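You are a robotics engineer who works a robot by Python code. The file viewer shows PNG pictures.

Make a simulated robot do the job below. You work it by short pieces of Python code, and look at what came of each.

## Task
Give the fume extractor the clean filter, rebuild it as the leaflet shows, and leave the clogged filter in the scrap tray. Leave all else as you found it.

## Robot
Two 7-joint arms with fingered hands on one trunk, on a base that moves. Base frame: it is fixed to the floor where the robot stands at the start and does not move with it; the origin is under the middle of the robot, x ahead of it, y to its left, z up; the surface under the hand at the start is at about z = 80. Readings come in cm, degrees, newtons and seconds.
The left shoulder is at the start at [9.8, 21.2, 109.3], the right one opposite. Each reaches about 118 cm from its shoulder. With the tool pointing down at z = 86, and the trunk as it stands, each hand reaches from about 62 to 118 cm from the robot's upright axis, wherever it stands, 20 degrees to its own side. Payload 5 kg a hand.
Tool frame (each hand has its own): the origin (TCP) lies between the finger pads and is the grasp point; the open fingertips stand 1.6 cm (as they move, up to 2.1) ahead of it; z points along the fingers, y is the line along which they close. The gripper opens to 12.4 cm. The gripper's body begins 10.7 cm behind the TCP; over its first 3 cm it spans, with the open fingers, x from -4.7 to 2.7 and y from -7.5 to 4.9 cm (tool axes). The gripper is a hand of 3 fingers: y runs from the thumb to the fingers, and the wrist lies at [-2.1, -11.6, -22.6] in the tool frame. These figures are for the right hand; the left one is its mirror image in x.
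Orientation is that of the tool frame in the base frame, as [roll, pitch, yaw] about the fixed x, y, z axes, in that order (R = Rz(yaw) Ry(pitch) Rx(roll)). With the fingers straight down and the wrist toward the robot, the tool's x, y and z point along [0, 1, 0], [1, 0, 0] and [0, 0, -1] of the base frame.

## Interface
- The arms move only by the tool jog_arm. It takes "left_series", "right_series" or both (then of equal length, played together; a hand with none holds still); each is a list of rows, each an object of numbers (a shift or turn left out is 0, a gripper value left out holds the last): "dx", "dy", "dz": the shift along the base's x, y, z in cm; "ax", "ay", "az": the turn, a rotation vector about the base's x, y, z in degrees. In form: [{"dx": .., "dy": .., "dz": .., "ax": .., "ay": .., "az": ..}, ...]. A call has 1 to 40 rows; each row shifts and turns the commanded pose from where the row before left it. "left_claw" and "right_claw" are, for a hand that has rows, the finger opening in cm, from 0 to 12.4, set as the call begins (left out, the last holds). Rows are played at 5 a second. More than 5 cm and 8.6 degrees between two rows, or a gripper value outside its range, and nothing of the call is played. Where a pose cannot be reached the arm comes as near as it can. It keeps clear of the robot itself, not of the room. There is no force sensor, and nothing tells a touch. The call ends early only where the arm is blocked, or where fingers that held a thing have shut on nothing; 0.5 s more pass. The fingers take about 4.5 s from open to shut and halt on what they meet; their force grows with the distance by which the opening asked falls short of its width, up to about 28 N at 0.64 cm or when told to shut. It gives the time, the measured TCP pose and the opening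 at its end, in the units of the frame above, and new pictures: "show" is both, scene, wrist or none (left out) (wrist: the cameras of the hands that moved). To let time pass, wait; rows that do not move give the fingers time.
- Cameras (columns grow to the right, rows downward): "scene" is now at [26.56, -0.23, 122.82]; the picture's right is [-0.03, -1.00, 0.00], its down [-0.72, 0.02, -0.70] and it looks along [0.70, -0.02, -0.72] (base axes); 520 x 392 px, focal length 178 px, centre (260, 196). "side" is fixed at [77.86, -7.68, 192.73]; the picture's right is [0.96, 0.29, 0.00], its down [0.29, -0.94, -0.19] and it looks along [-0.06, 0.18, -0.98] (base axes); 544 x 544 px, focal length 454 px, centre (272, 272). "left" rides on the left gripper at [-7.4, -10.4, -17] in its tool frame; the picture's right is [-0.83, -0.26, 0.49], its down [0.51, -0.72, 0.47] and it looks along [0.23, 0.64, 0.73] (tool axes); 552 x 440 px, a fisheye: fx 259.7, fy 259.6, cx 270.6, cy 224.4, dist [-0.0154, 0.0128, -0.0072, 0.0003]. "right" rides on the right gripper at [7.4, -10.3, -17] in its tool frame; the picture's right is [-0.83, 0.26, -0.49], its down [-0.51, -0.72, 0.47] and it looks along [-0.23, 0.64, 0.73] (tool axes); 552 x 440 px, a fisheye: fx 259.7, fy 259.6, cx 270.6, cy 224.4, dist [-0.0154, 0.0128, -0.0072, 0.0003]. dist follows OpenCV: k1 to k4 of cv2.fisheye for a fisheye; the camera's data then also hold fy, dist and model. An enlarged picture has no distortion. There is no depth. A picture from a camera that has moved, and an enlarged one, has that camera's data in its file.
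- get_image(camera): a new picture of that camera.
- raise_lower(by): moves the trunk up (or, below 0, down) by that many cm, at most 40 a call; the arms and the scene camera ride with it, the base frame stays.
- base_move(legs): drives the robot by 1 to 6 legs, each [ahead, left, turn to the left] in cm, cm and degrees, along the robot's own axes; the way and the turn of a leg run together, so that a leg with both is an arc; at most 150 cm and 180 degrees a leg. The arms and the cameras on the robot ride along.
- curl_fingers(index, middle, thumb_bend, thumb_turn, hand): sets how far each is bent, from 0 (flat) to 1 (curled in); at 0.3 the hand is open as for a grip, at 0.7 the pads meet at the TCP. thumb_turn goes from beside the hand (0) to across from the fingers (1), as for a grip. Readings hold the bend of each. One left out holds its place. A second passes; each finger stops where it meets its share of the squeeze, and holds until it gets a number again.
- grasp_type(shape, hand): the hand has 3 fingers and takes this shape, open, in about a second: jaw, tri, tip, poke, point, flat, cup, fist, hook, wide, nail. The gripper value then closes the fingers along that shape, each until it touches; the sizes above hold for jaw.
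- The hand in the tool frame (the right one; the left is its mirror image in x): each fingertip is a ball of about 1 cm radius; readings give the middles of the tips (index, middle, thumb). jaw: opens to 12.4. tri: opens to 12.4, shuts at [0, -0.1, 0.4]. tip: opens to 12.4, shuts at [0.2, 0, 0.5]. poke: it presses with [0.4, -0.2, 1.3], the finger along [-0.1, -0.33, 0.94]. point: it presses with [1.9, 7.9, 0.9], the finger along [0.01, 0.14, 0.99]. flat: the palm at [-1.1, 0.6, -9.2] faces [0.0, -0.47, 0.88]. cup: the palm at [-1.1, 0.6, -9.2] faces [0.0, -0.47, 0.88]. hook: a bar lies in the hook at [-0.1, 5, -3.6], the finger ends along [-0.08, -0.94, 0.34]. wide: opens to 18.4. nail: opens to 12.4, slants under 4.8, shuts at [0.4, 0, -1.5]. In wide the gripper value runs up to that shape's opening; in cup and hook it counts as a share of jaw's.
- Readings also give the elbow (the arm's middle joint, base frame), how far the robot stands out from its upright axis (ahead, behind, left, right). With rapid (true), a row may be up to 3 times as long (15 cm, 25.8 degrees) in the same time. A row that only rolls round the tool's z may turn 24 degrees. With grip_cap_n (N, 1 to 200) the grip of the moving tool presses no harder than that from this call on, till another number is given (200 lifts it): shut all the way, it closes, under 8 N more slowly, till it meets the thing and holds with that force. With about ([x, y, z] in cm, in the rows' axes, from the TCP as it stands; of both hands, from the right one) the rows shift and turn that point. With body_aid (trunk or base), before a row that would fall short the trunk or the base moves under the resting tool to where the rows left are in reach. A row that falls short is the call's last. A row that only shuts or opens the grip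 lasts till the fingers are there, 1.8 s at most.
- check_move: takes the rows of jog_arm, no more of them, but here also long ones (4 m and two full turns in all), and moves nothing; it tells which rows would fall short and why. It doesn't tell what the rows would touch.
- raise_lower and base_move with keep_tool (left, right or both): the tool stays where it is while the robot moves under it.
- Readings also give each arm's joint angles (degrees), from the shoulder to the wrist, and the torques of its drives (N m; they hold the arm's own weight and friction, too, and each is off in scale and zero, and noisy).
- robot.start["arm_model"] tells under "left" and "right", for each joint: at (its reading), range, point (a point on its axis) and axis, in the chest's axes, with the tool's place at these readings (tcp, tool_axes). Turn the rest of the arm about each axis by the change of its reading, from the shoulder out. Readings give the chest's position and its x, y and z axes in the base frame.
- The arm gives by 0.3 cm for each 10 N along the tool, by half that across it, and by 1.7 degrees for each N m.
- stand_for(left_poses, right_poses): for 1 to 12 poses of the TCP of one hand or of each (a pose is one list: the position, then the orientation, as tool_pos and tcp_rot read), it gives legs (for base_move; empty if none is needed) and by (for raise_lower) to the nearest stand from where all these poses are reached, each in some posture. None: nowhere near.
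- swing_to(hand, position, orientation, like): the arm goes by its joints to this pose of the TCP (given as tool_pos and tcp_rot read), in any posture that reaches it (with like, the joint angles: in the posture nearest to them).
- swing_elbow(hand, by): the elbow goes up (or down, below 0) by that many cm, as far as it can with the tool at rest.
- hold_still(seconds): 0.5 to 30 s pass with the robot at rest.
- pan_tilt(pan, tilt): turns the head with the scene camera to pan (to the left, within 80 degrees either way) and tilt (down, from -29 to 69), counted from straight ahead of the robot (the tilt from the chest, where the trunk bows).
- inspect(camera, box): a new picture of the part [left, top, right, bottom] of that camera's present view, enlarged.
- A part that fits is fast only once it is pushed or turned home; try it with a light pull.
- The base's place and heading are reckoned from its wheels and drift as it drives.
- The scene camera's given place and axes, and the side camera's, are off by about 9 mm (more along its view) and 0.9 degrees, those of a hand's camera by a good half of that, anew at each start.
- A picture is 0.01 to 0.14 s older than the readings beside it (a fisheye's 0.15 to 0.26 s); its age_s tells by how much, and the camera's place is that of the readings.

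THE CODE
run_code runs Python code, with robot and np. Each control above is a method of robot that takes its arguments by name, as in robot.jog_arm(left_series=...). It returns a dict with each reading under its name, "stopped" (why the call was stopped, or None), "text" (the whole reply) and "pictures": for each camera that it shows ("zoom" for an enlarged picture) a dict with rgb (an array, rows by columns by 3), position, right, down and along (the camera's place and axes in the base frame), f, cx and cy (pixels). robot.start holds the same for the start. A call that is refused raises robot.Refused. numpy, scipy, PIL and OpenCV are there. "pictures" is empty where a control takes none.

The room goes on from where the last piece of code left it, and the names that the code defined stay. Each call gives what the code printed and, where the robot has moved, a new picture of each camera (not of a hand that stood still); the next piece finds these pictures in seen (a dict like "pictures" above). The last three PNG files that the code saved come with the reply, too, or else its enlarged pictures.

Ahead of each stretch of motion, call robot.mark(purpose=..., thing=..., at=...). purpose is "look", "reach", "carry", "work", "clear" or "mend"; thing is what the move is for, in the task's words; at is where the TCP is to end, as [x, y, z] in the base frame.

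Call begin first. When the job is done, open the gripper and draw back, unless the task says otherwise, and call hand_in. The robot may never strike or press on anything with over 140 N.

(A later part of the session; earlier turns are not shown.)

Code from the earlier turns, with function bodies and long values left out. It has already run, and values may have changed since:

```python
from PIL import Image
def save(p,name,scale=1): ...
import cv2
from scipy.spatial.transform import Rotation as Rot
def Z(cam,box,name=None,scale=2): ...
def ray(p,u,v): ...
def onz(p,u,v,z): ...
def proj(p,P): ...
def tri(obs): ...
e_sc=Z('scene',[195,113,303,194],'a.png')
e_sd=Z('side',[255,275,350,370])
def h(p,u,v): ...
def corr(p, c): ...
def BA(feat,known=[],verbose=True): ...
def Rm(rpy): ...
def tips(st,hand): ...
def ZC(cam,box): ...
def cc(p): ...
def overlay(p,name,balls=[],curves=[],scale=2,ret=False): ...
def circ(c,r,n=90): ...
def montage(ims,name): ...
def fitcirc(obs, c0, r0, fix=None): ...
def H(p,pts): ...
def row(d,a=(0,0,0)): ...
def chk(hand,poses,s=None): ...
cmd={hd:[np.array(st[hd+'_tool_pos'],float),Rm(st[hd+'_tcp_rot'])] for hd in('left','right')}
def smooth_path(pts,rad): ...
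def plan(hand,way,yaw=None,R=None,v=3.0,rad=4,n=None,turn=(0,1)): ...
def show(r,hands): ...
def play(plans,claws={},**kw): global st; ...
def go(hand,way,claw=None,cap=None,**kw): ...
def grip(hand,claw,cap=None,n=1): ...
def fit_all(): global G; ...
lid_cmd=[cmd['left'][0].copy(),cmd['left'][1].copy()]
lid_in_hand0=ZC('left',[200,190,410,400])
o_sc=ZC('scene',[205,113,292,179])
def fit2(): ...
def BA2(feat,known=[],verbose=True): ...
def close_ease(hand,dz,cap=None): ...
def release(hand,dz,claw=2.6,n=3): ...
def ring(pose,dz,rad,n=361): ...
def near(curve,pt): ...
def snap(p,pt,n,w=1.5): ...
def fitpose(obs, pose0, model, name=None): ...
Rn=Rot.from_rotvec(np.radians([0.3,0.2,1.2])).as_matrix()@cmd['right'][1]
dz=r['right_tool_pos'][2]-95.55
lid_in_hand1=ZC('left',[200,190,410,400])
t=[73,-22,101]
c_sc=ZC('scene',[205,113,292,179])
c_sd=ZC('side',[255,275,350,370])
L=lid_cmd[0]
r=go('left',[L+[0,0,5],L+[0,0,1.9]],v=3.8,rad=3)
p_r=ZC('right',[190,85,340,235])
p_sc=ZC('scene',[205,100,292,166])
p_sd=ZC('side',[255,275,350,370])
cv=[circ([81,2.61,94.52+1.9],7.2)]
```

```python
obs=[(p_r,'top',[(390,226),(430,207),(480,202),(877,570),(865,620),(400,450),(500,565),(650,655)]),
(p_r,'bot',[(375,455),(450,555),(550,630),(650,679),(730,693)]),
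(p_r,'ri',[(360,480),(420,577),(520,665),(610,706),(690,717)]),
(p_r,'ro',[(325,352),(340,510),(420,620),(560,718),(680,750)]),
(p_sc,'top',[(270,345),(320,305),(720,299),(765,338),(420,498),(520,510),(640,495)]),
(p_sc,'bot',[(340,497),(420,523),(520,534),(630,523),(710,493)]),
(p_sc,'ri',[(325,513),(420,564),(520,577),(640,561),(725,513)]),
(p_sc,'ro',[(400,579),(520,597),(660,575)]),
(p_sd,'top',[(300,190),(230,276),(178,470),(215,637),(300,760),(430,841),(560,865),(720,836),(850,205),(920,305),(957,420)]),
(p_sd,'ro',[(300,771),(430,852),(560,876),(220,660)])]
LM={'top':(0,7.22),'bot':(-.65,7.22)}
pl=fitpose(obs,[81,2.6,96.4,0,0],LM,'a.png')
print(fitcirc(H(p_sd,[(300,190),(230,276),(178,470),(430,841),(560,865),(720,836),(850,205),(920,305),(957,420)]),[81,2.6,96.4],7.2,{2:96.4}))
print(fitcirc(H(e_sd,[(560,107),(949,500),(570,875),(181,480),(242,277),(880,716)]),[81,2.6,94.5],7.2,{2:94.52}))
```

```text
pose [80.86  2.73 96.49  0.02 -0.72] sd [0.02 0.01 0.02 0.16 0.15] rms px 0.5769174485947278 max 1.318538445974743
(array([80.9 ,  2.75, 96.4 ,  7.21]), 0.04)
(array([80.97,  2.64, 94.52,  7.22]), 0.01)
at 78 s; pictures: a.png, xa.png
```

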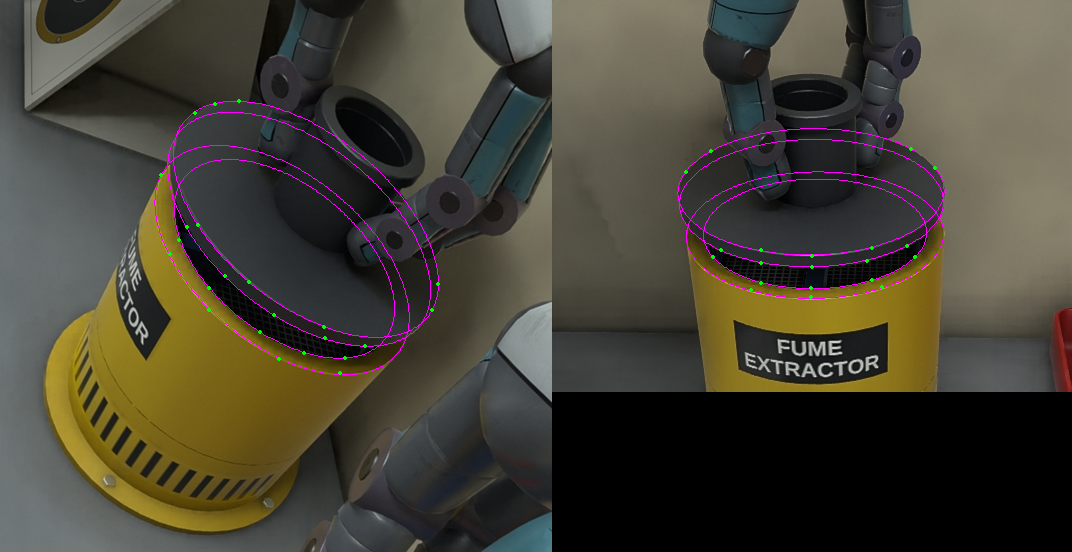

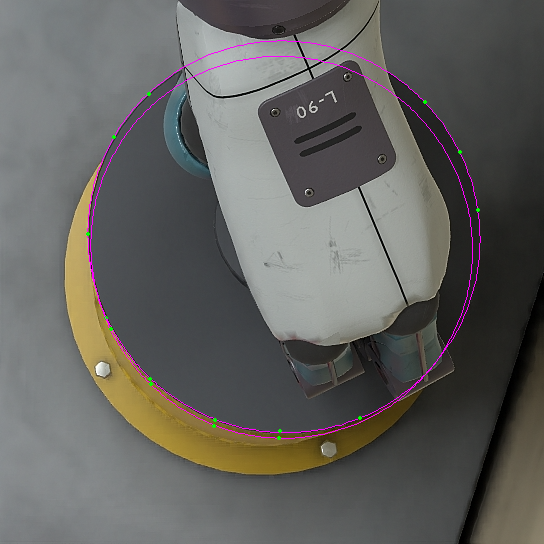

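```python
Rn=Rot.from_rotvec(np.radians([0,0.4,0])).as_matrix()@cmd['left'][1]
xy=[L[0]+.09,L[1]-.11]
r=go('left',[xy+[98.5],xy+[97.2]],R=Rn,n=6,rad=.1,turn=(0,.45))
dz=r['left_tool_pos'][2]-97.2; print('lag',dz)
if dz<0.15:
    robot.mark(purpose='work',thing="fume extractor's lid",at=xy+[96.9])
    r=go('left',[xy+[96.5]],n=3)
p_r=ZC('right',[190,85,340,235]); p_sc=ZC('scene',[195,113,303,194]); p_sd=ZC('side',[255,275,350,370])
overlay(p_r,'a.png',[],[]); overlay(p_sc,'b.png',[],[]); overlay(p_sd,'c.png',[],[])
```

```text
t 79.2 stopped None chest [8.08, 0.0, 110.5]
left pos [81.1, 2.35, 97.11] cmd [81.03  2.22 97.2 ] rot [-179.7, 0.4, 44.9] w 3.32 bend [0.59, 0.6, 0.57, 1.0]
   tips [[-0.78, 2.61, 0.47], [1.4, 2.54, 0.5], [0.03, -3.17, 0.41]] 
   q [104.8, 27.9, -46.4, 97.3, 65.9, -87.8, 9.9] tau [41.86, 1.4, 15.27, 7.43, -0.04, 1.2, 0.45] elbow [51.1, 41.42, 96.19]
lag -0.09000000000000341
t 80.0 stopped None chest [8.05, 0.17, 110.52]
left pos [81.02, 2.32, 97.17] cmd [81.03  2.22 96.5 ] rot [-179.8, 0.3, 45.0] w 3.34 bend [0.59, 0.6, 0.57, 1.0]
   tips [[-0.78, 2.61, 0.47], [1.4, 2.54, 0.5], [0.03, -3.17, 0.41]] 
   q [104.6, 27.9, -46.4, 97.3, 65.8, -87.6, 9.9] tau [34.83, 1.83, 10.5, 5.98, 0.23, 0.0, 0.3] elbow [51.06, 41.1, 95.84]
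at 80 s; pictures: scene, left, side, a.png, b.png, c.png
```

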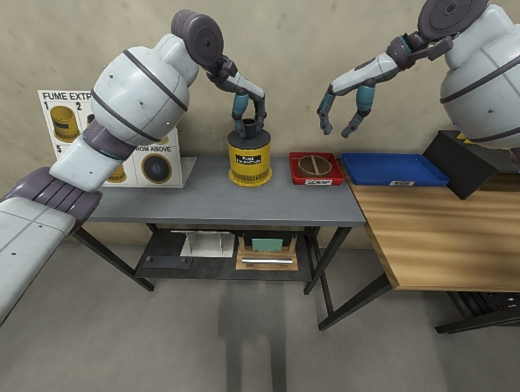

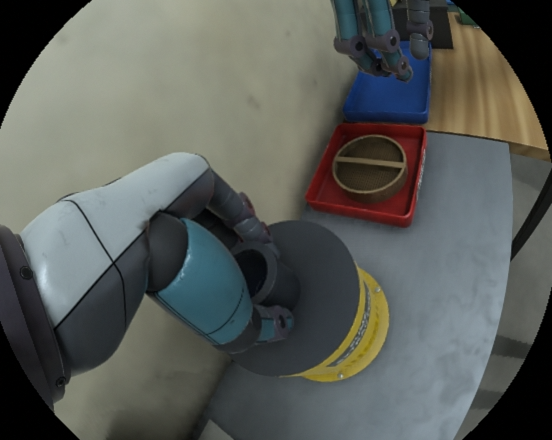

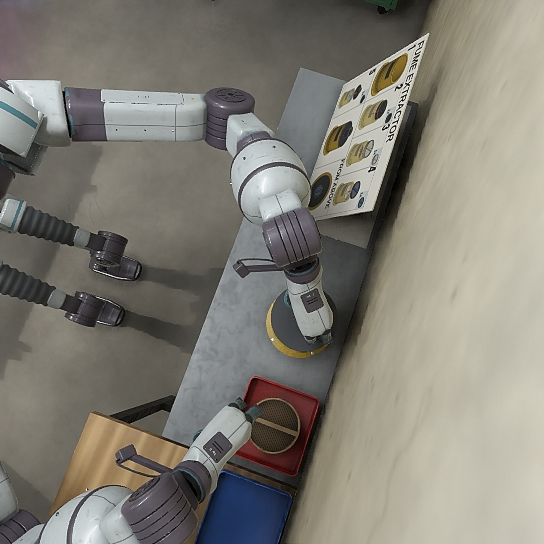

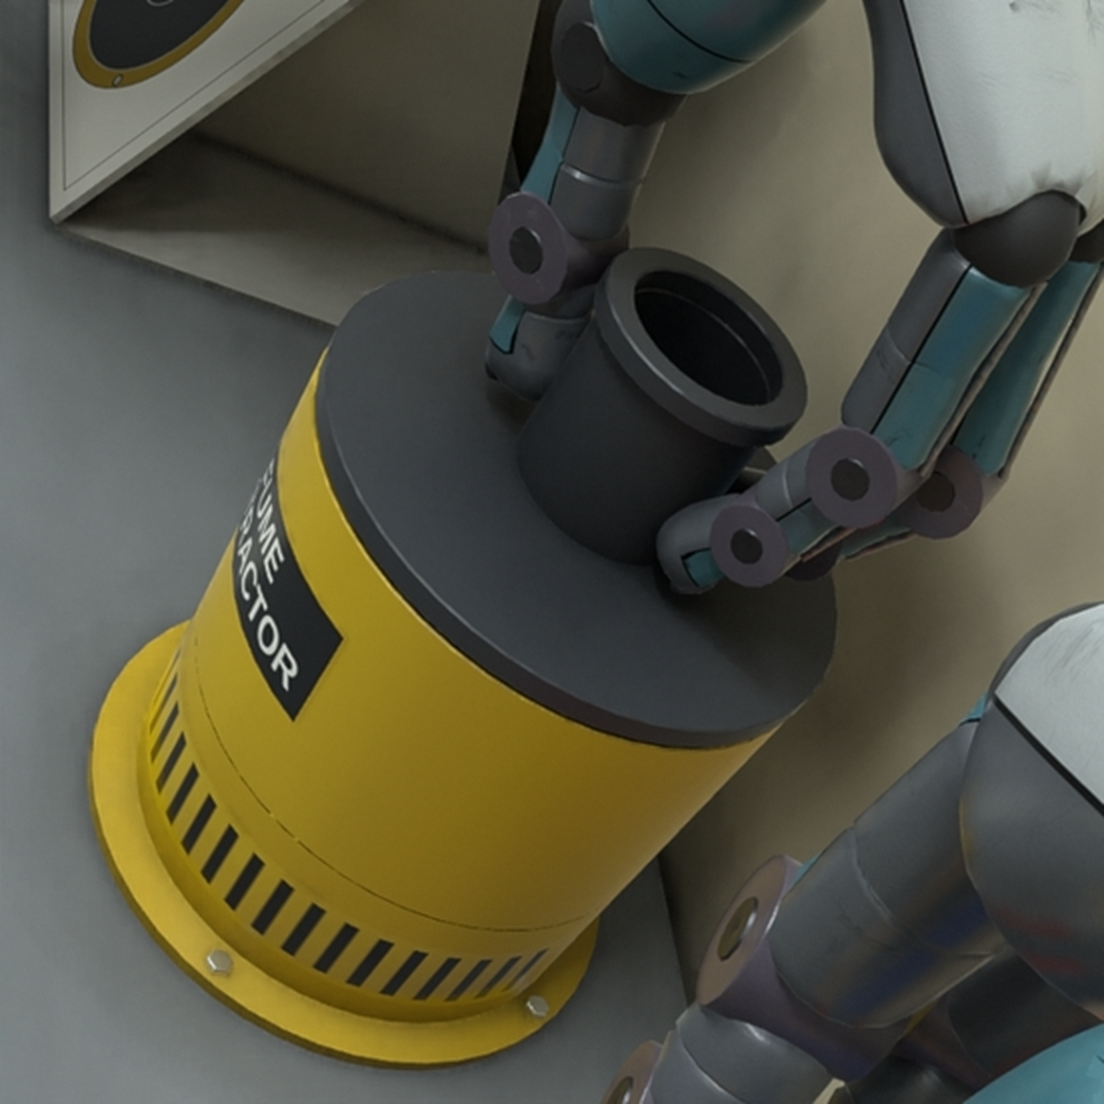

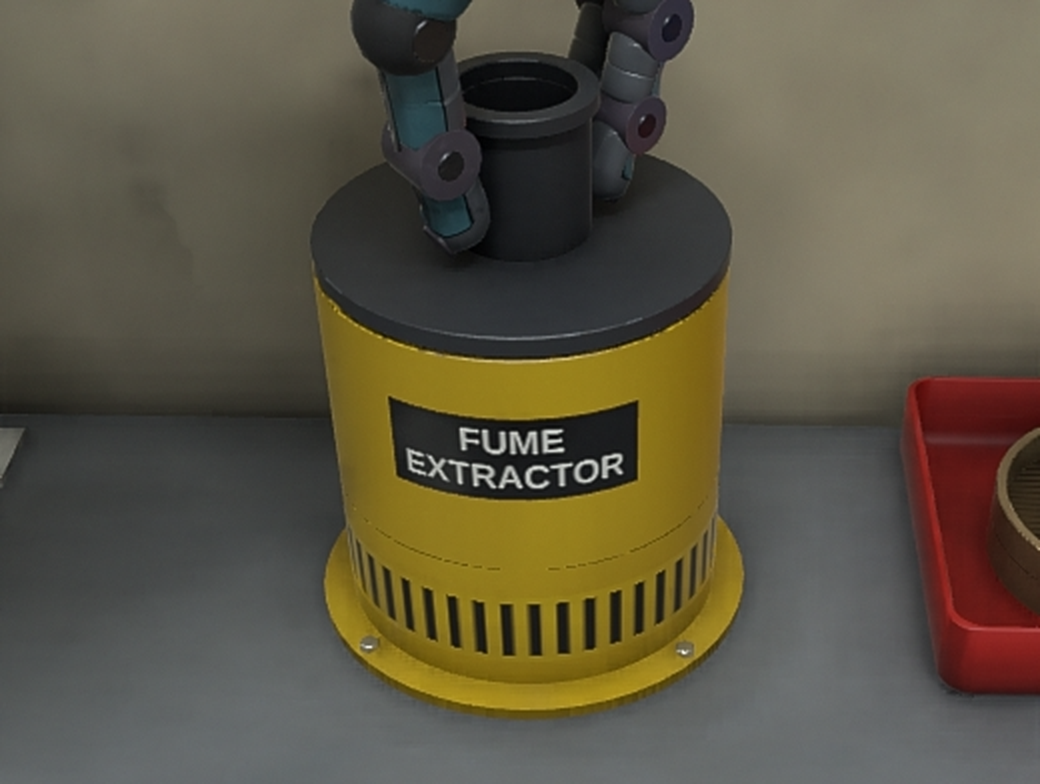

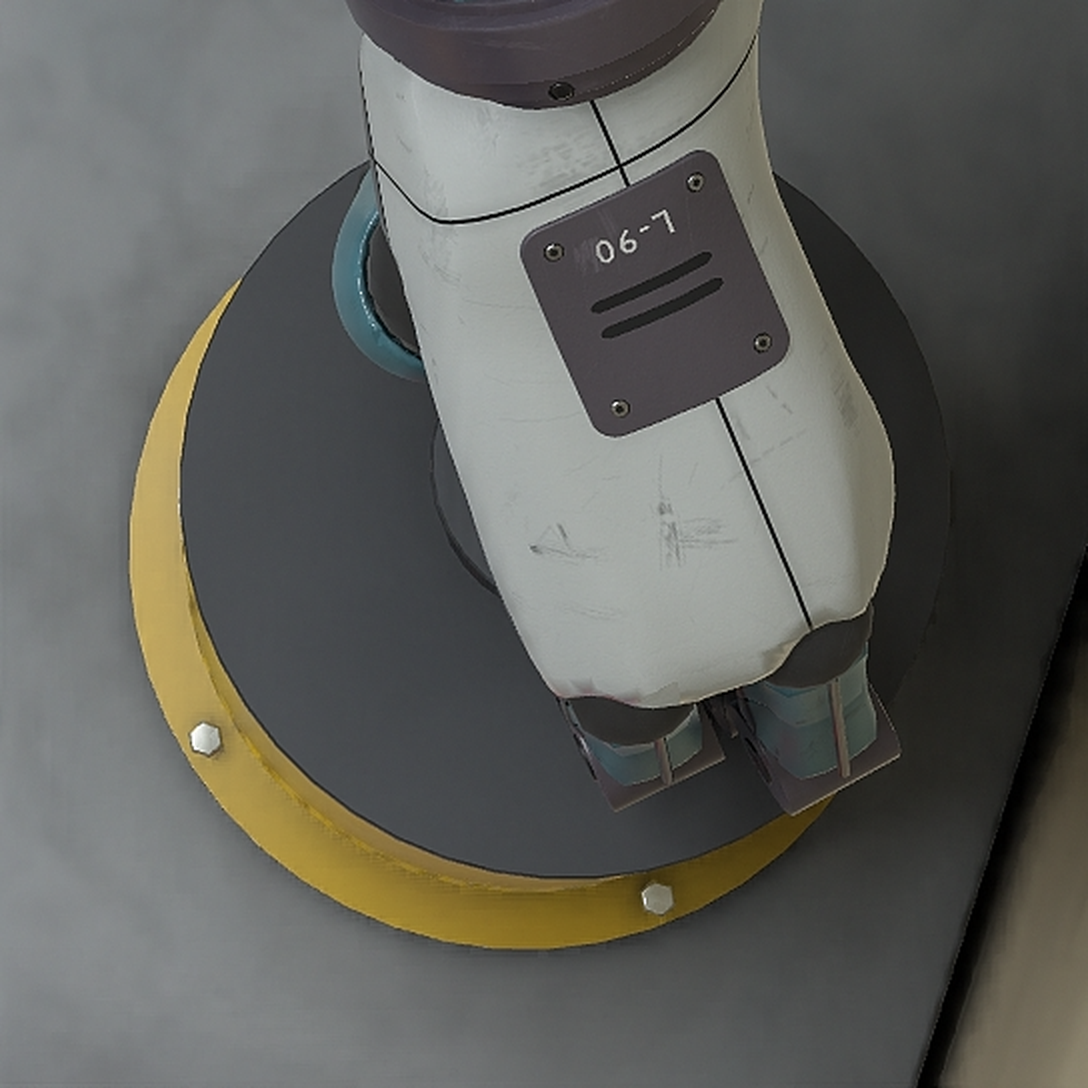

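```python
def shift(a,b,box):
    x0,y0,x1,y1=[v//2 for v in box]
    A=cv2.cvtColor(a['rgb'].astype(np.uint8),cv2.COLOR_RGB2GRAY).astype(np.float32); B=cv2.cvtColor(b['rgb'].astype(np.uint8),cv2.COLOR_RGB2GRAY).astype(np.float32)
    W=np.array([[1,0,x0],[0,1,y0]],np.float32)
    c,W=cv2.findTransformECC(A[y0:y1,x0:x1],B,W,cv2.MOTION_TRANSLATION,(3,200,1e-6),None,3)
    return round(c,3),W[:,2]-[x0,y0]
for n,b in dict(label=(380,390,650,505),spout=(480,45,570,145),lidfront=(420,322,620,348),lidL=(300,190,360,250),lidR=(680,190,745,250),seam=(420,348,620,375)).items(): print(n,shift(e_sc,p_sc,b))
print('cm per px',62/e_sc['f'], e_sc['position'],p_sc['position'])
ims=[Image.fromarray(p['rgb'].astype(np.uint8)).crop((140,100,380,200)).resize((960,400),Image.BICUBIC) for p in(e_sc,p_sc)]
m=Image.new('RGB',(960,800)); m.paste(ims[0],(0,0)); m.paste(ims[1],(0,400)); m.save('a.png')
z=ZC('right',[225,120,305,200]); save(z,'b.png',2)
```

```text
label (0.987, array([0.15, 0.55]))
spout (0.98, array([ 0.2 , -0.89]))
lidfront (0.956, array([ 1.37, -0.72]))
lidL (0.984, array([ 0.84, -1.37]))
lidR (0.998, array([ 0.49, -0.77]))
seam (0.99, array([0.05, 0.65]))
cm per px 0.07220216606498195 [ 26.56  -0.23 122.82] [ 26.47  -0.23 122.89]
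at 80 s; pictures: a.png, b.png
```

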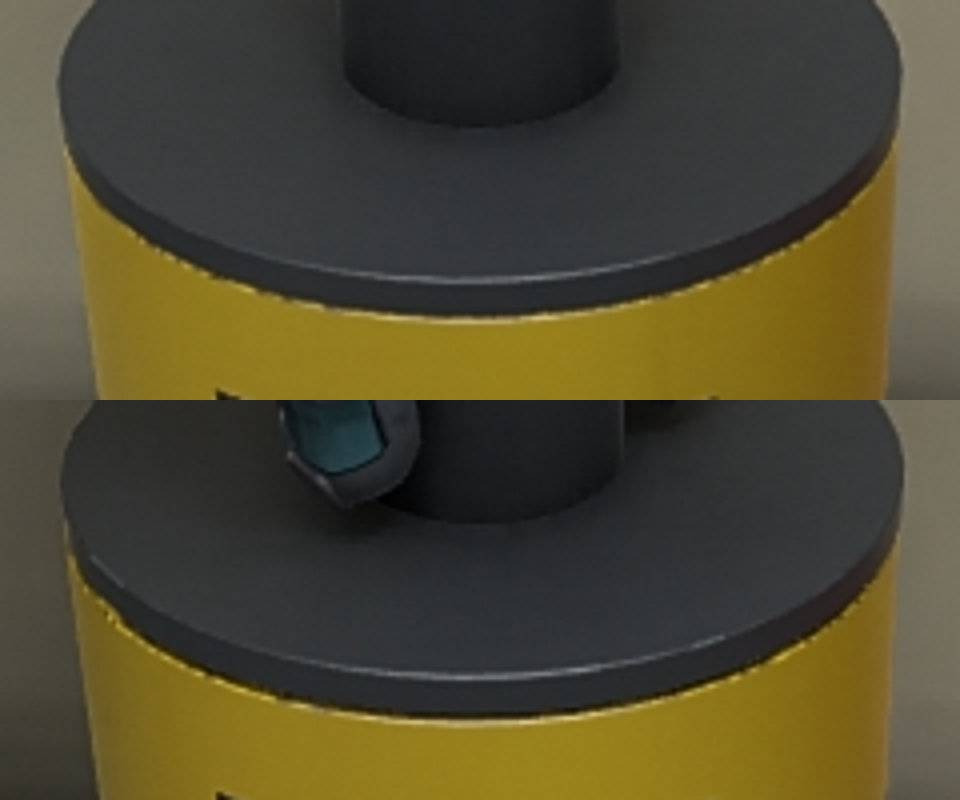

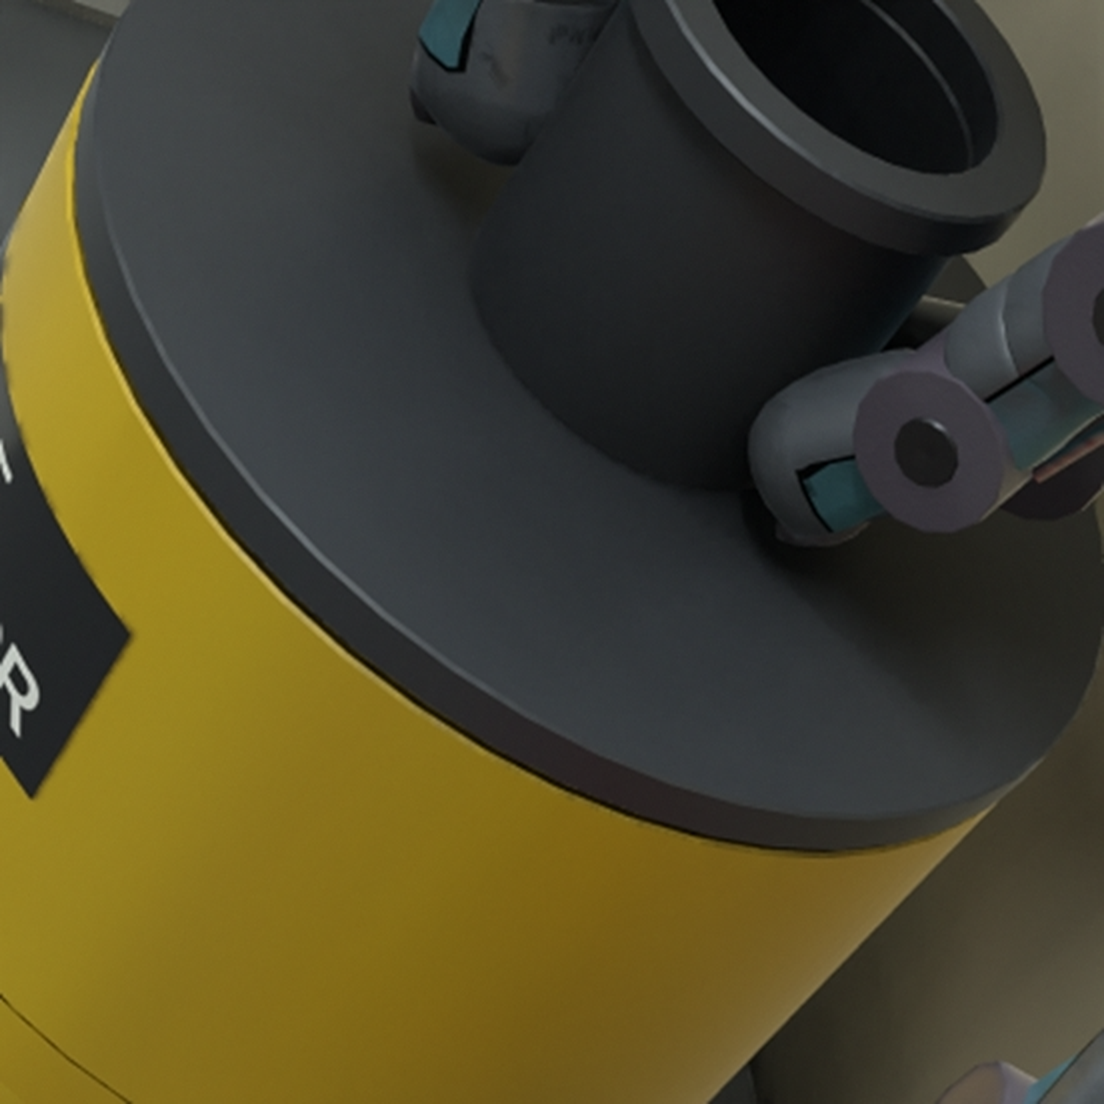

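```python
r=go('left',[xy+[95.9]],R=lid_cmd[1],n=3)
p_sc=ZC('scene',[195,113,303,194]); p_sd=ZC('side',[255,275,350,370])
BX=dict(label=(380,390,650,505),spout=(480,45,570,145),lidfront=(420,322,620,348),lidL=(300,190,360,250),lidR=(680,190,745,250),seam=(420,348,620,375))
for n,b in BX.items(): print(n,shift(e_sc,p_sc,b))
ims=[Image.fromarray(p['rgb'].astype(np.uint8)).crop((140,100,380,200)).resize((960,400),Image.BICUBIC) for p in(e_sc,p_sc)]
m=Image.new('RGB',(960,800)); m.paste(ims[0],(0,0)); m.paste(ims[1],(0,400)); m.save('a.png')
z2=ZC('right',[225,120,305,200]); save(z2,'b.png',2)
print(shift(z,z2,(10,560,160,820)),shift(z,z2,(700,30,1060,280)))
```

```text
t 80.8 stopped None chest [8.04, 0.09, 110.47]
left pos [81.05, 2.31, 96.93] cmd [81.03  2.22 95.9 ] rot [179.8, 0.3, 45.0] w 3.38 bend [0.59, 0.6, 0.57, 1.0]
   tips [[-0.78, 2.61, 0.47], [1.4, 2.54, 0.5], [0.01, -3.25, 0.32]] 
   q [104.3, 28.1, -46.3, 97.6, 65.5, -87.2, 9.8] tau [29.7, 1.28, 5.97, 4.99, 0.58, -1.11, 0.32] elbow [51.26, 41.39, 95.68]
label (0.989, array([0.19, 0.74]))
spout (0.977, array([0.24, 0.78]))
lidfront (0.963, array([0.38, 0.72]))
lidL (0.989, array([ 1.  , -0.16]))
lidR (0.998, array([0.15, 0.67]))
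seam (0.984, array([0.19, 0.89]))
(0.999, array([2.66, 1.72])) (0.998, array([0.89, 2.86]))
at 81 s; pictures: scene, side, a.png, b.png
```

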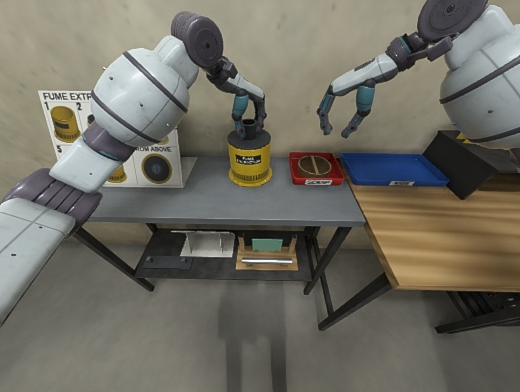

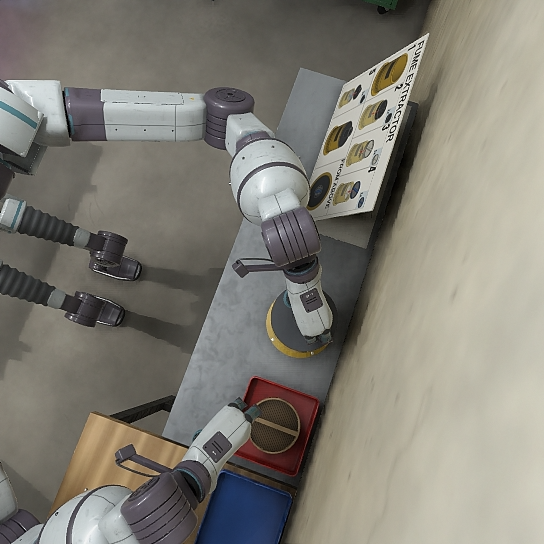

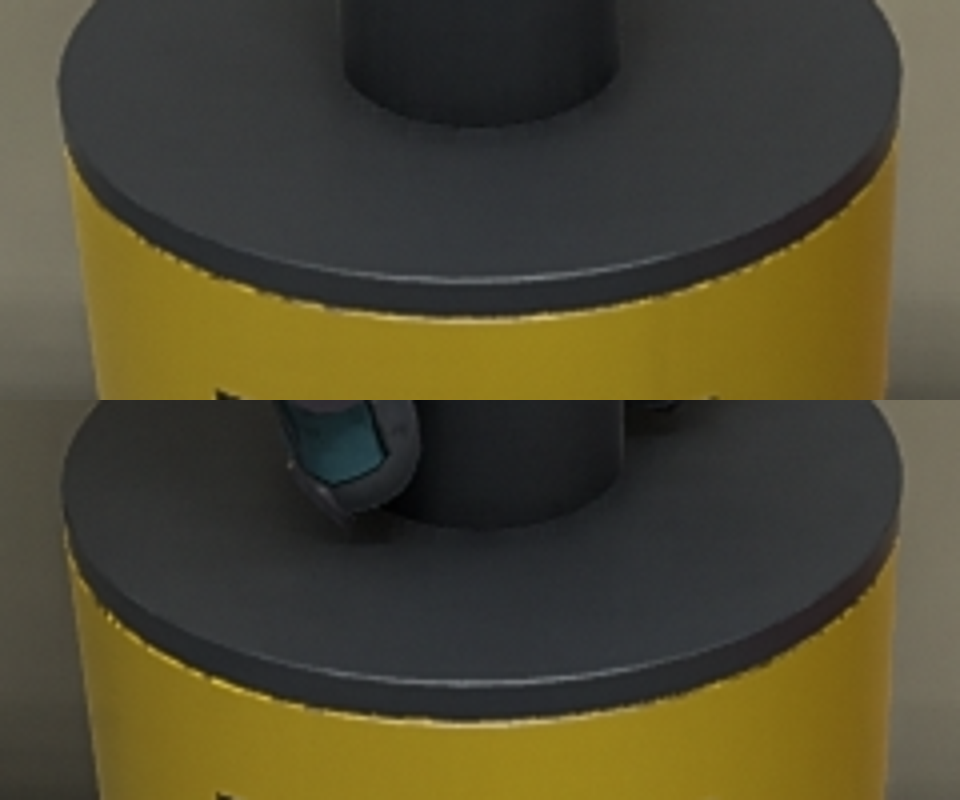

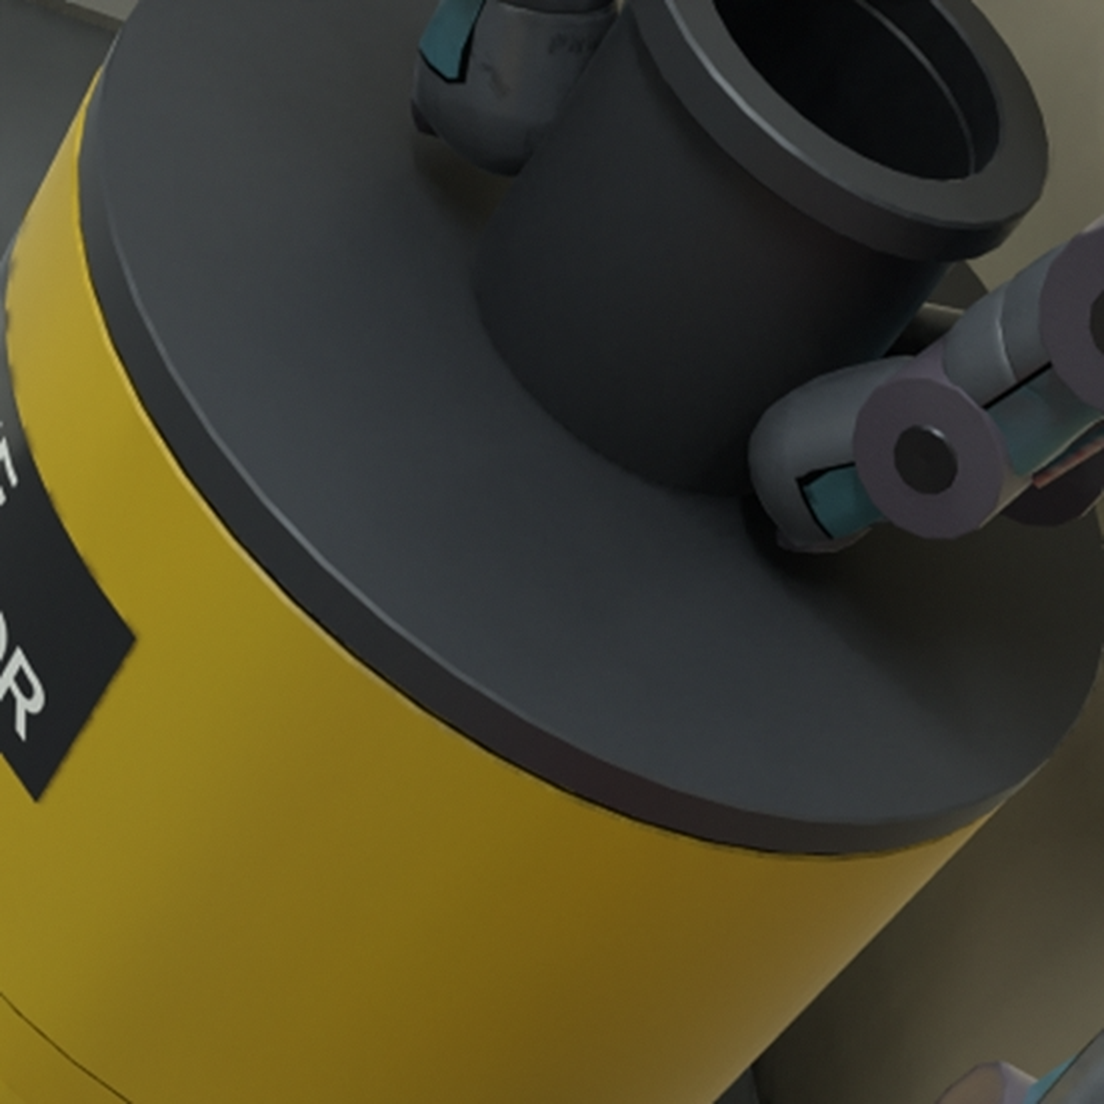

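```python
robot.mark(purpose='work',thing="fume extractor's lid",at=xy+[97.3])
r=go('left',[xy+[97.3]],n=3)
p_sc=ZC('scene',[195,113,303,194])
for n,b in BX.items(): print(n,shift(e_sc,p_sc,b))
z3=ZC('right',[225,120,305,200]); save(z3,'b.png',2)
print(shift(z2,z3,(10,560,160,820)),shift(z2,z3,(700,30,1060,280)))
```

```text
t 81.6 stopped None chest [8.16, 0.02, 110.46]
left pos [80.92, 2.43, 97.11] cmd [81.03  2.22 97.3 ] rot [-179.8, 0.4, 45.0] w 3.35 bend [0.59, 0.6, 0.57, 1.0]
   tips [[-0.78, 2.61, 0.47], [1.4, 2.54, 0.5], [-0.05, -3.19, 0.32]] 
   q [104.6, 28.0, -46.2, 97.5, 65.8, -87.8, 9.9] tau [44.81, 0.6, 17.03, 6.71, -0.05, 1.45, 0.49] elbow [51.31, 41.54, 95.81]
label (0.995, array([-0.16,  0.01]))
spout (0.976, array([-0.63, -0.19]))
lidfront (0.964, array([-0.53,  0.03]))
lidL (0.983, array([ 0.36, -1.09]))
lidR (0.998, array([-0.24, -0.22]))
seam (0.992, array([-0.  , -0.01]))
(0.999, array([-2.17, -4.69])) (0.999, array([-3.32, -4.47]))
at 82 s; pictures: scene, side, b.png
```

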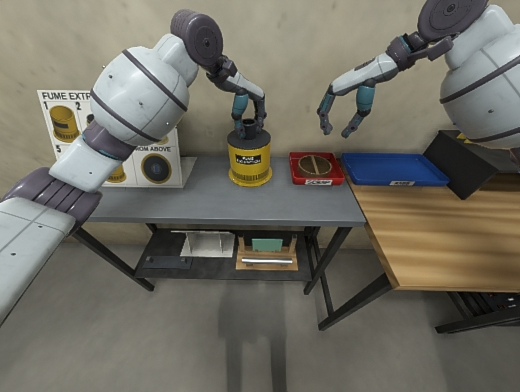

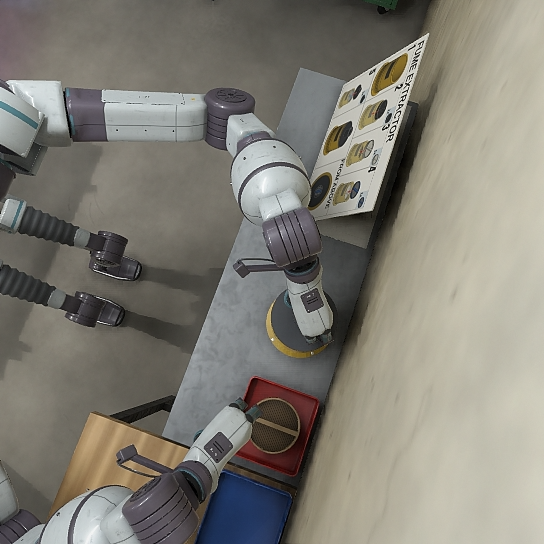

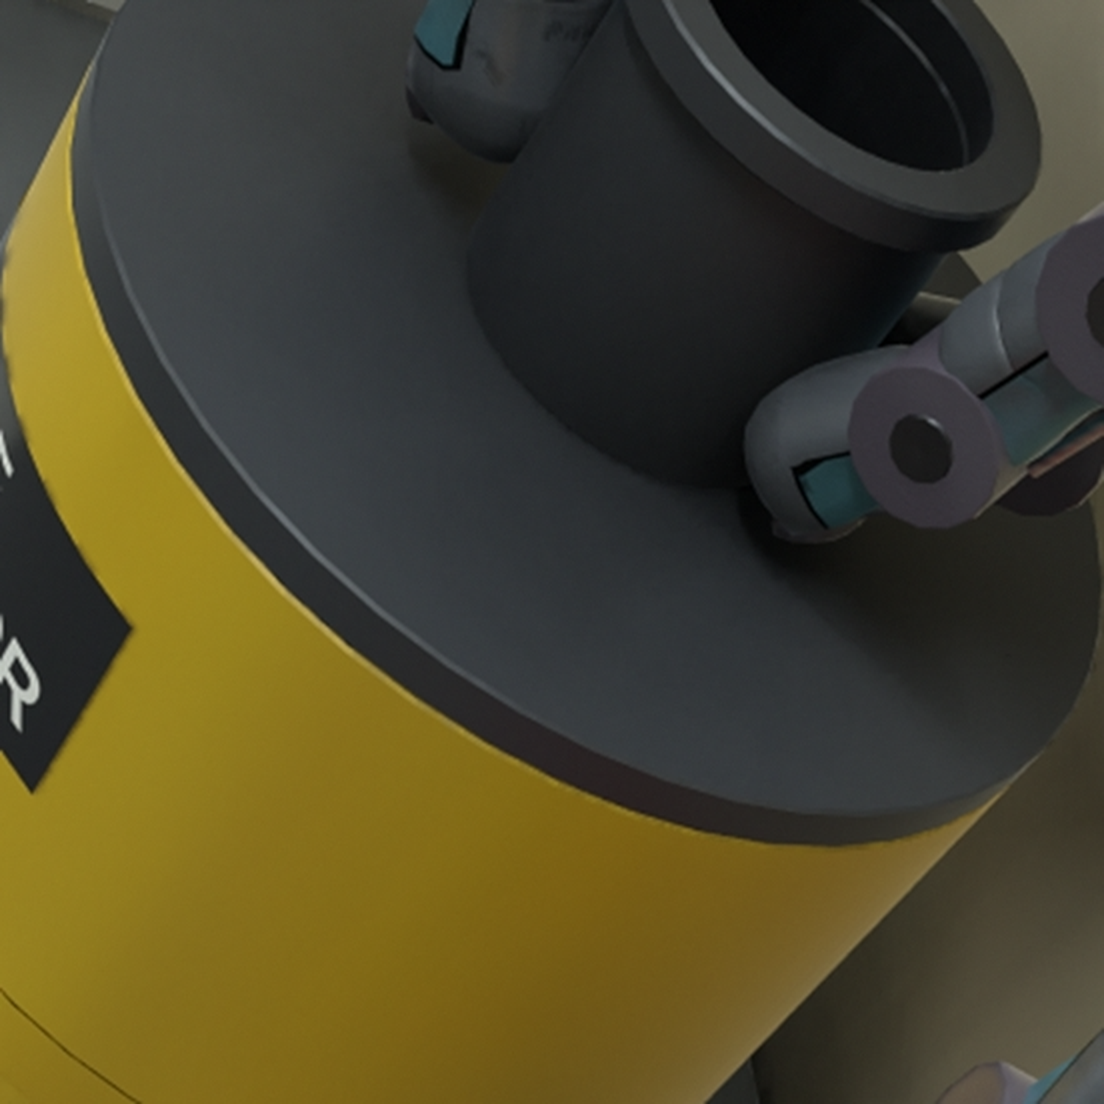

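```python
print('blue vs start',shift(o_sc,c_sc,(360,480,680,620)),shift(o_sc,c_sc,(440,222,640,272)))
t=[68,26,106]
robot.mark(purpose='clear',thing="fume extractor's lid",at=t)
r=release('left',-0.25,claw=8.5,n=7)
assert not r['stopped'] and r['left_width']>6.5
r=go('left',[xy+[105.5],t],v=3.6,rad=3.5)
z_sc=ZC('scene',[195,113,303,194]); z_sd=ZC('side',[215,270,435,490]); z_r=ZC('right',[170,90,350,270])
for n,b in BX.items(): print(n,shift(e_sc,z_sc,b))
save(z_sc,'a.png',2); save(z_sd,'b.png',2); save(z_r,'c.png',2)
```

```text
blue vs start (0.992, array([-0.22, -1.43])) (0.986, array([ 2.33, -1.46]))
t 83.5 stopped None chest [8.11, 0.02, 110.48]
left pos [80.92, 2.43, 97.12] cmd [81.03  2.22 97.05] rot [-179.9, 0.4, 45.0] w 8.35 bend [0.43, 0.43, 0.43, 0.99]
   tips [[-0.96, 5.18, 0.49], [1.52, 5.24, 0.5], [0.07, -5.37, 0.29]] 
   q [104.5, 28.0, -46.2, 97.5, 65.7, -87.7, 9.9] tau [40.02, 0.2, 14.4, 7.05, -0.05, 0.92, 0.5] elbow [51.31, 41.54, 95.81]
t 87.0 stopped None chest [8.13, 0.02, 110.44]
left pos [67.97, 26.15, 106.06] cmd [ 68.  26. 106.] rot [179.8, 0.1, 44.8] w 8.36 bend [0.43, 0.43, 0.43, 0.99]
   tips [[-0.96, 5.18, 0.49], [1.52, 5.24, 0.5], [0.07, -5.37, 0.29]] 
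   q [99.5, 54.1, -28.6, 112.9, 86.8, -94.9, 4.1] tau [29.59, 9.34, 13.84, 3.09, 0.16, 1.05, 0.54] elbow [37.31, 58.84, 98.64]
label (0.997, array([ 0.01, -0.09]))
spout (0.999, array([-0.06, -0.05]))
lidfront (0.982, array([-0.32, -0.17]))
lidL (0.999, array([-0.04,  0.08]))
lidR (0.999, array([0.02, 0.03]))
seam (0.995, array([ 0.14, -0.08]))
at 87 s; pictures: scene, left, side, a.png, b.png, c.png
```

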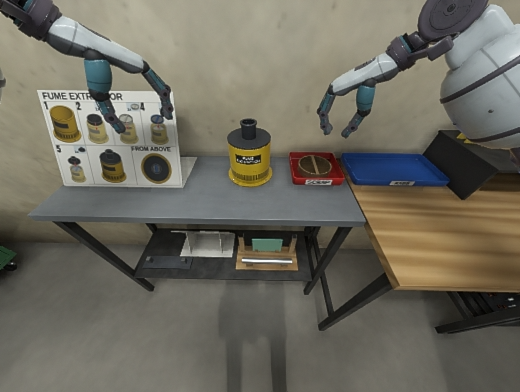

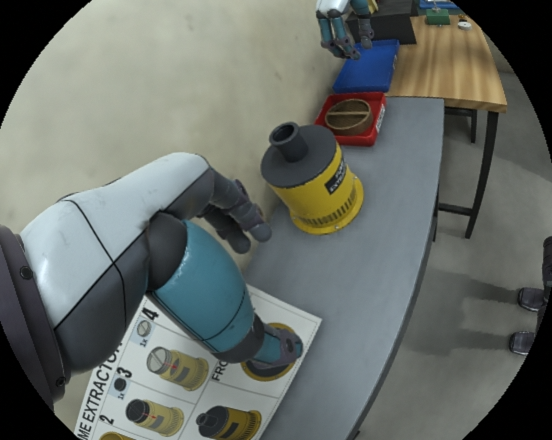

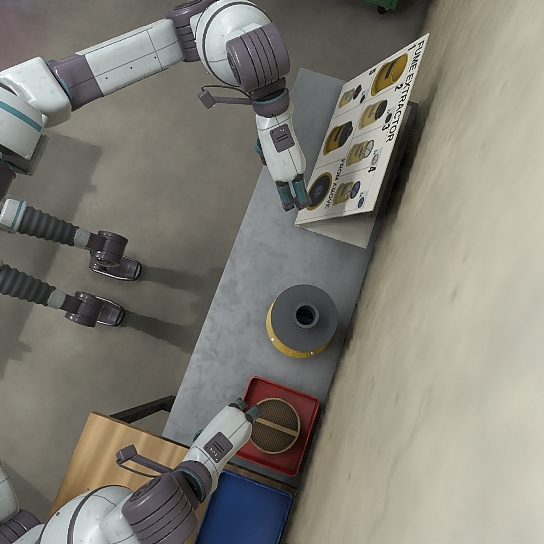

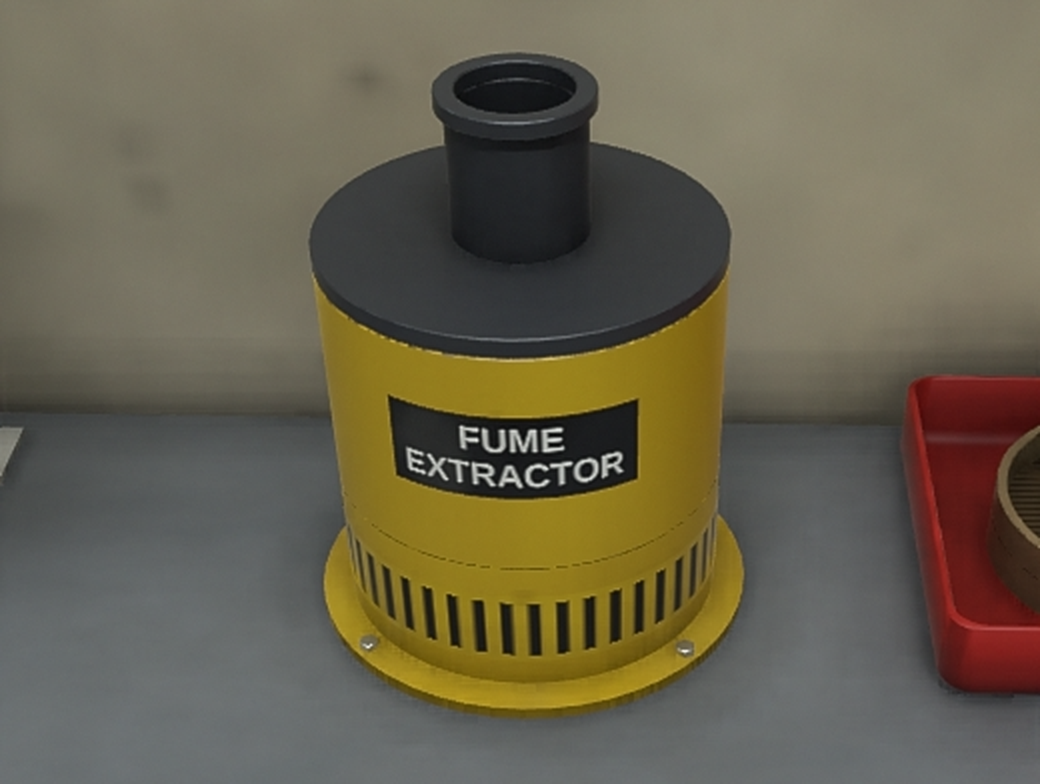

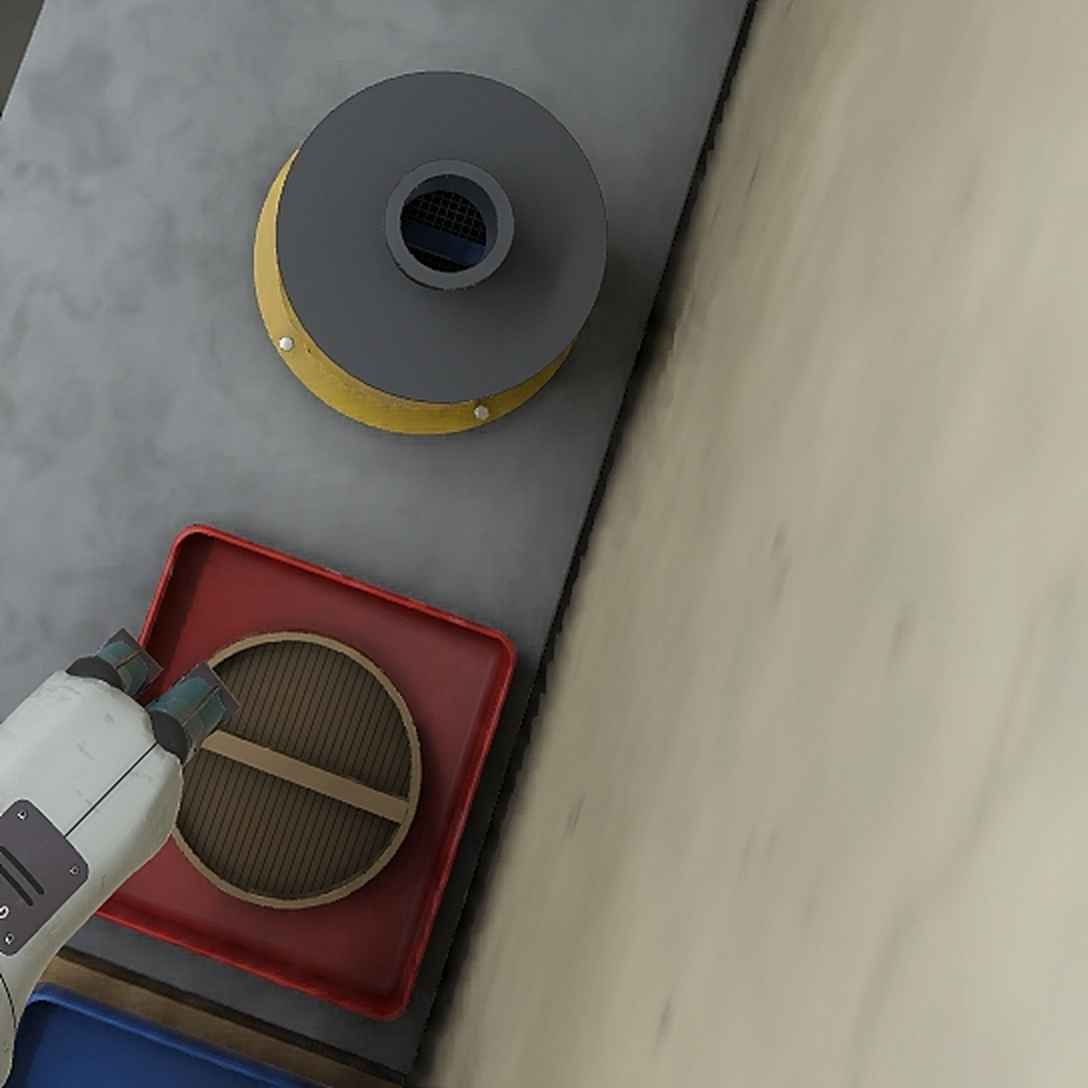

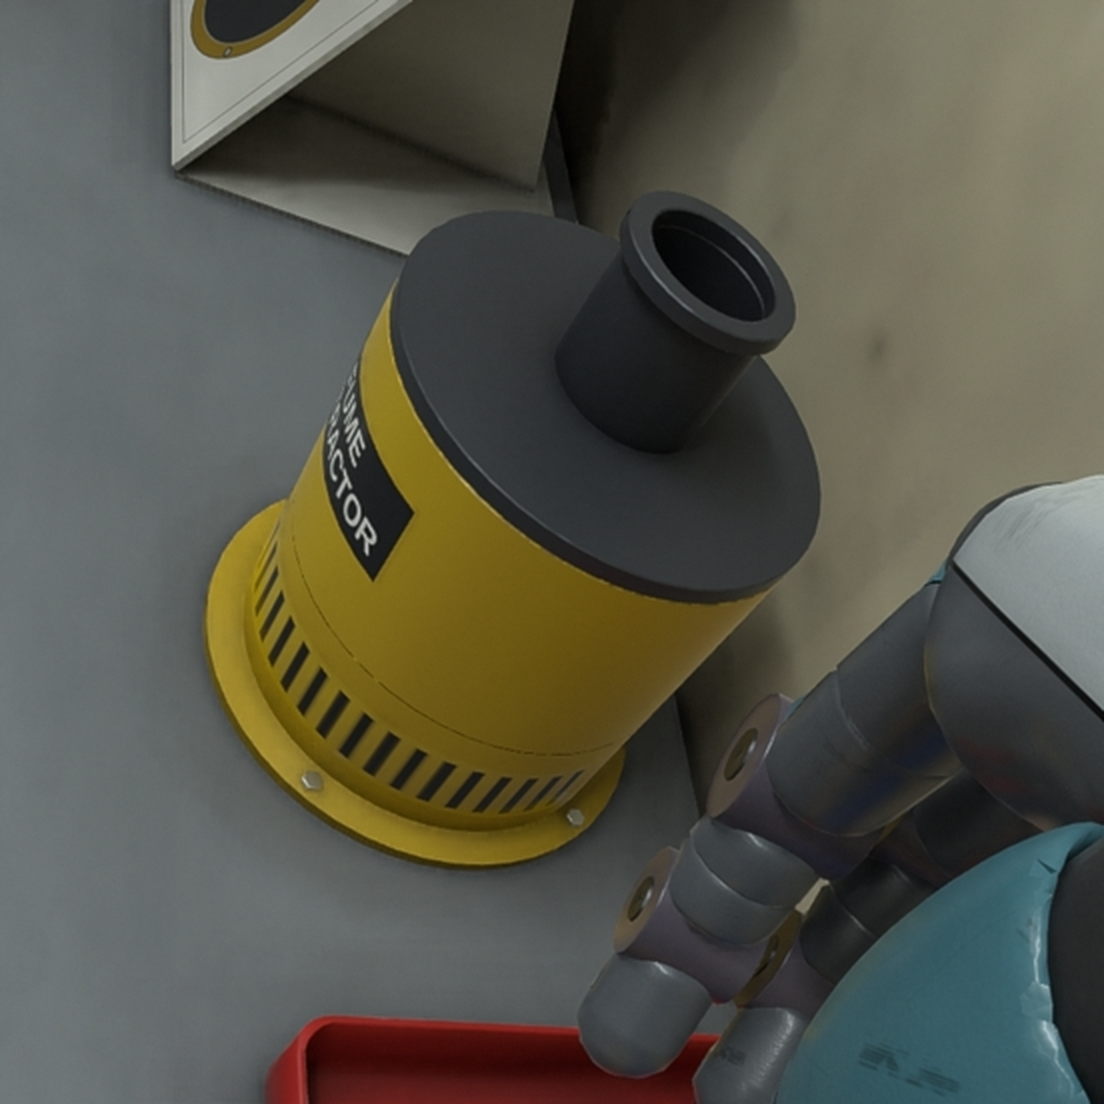

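Request:
hand_in()

```text
Handed in.
```

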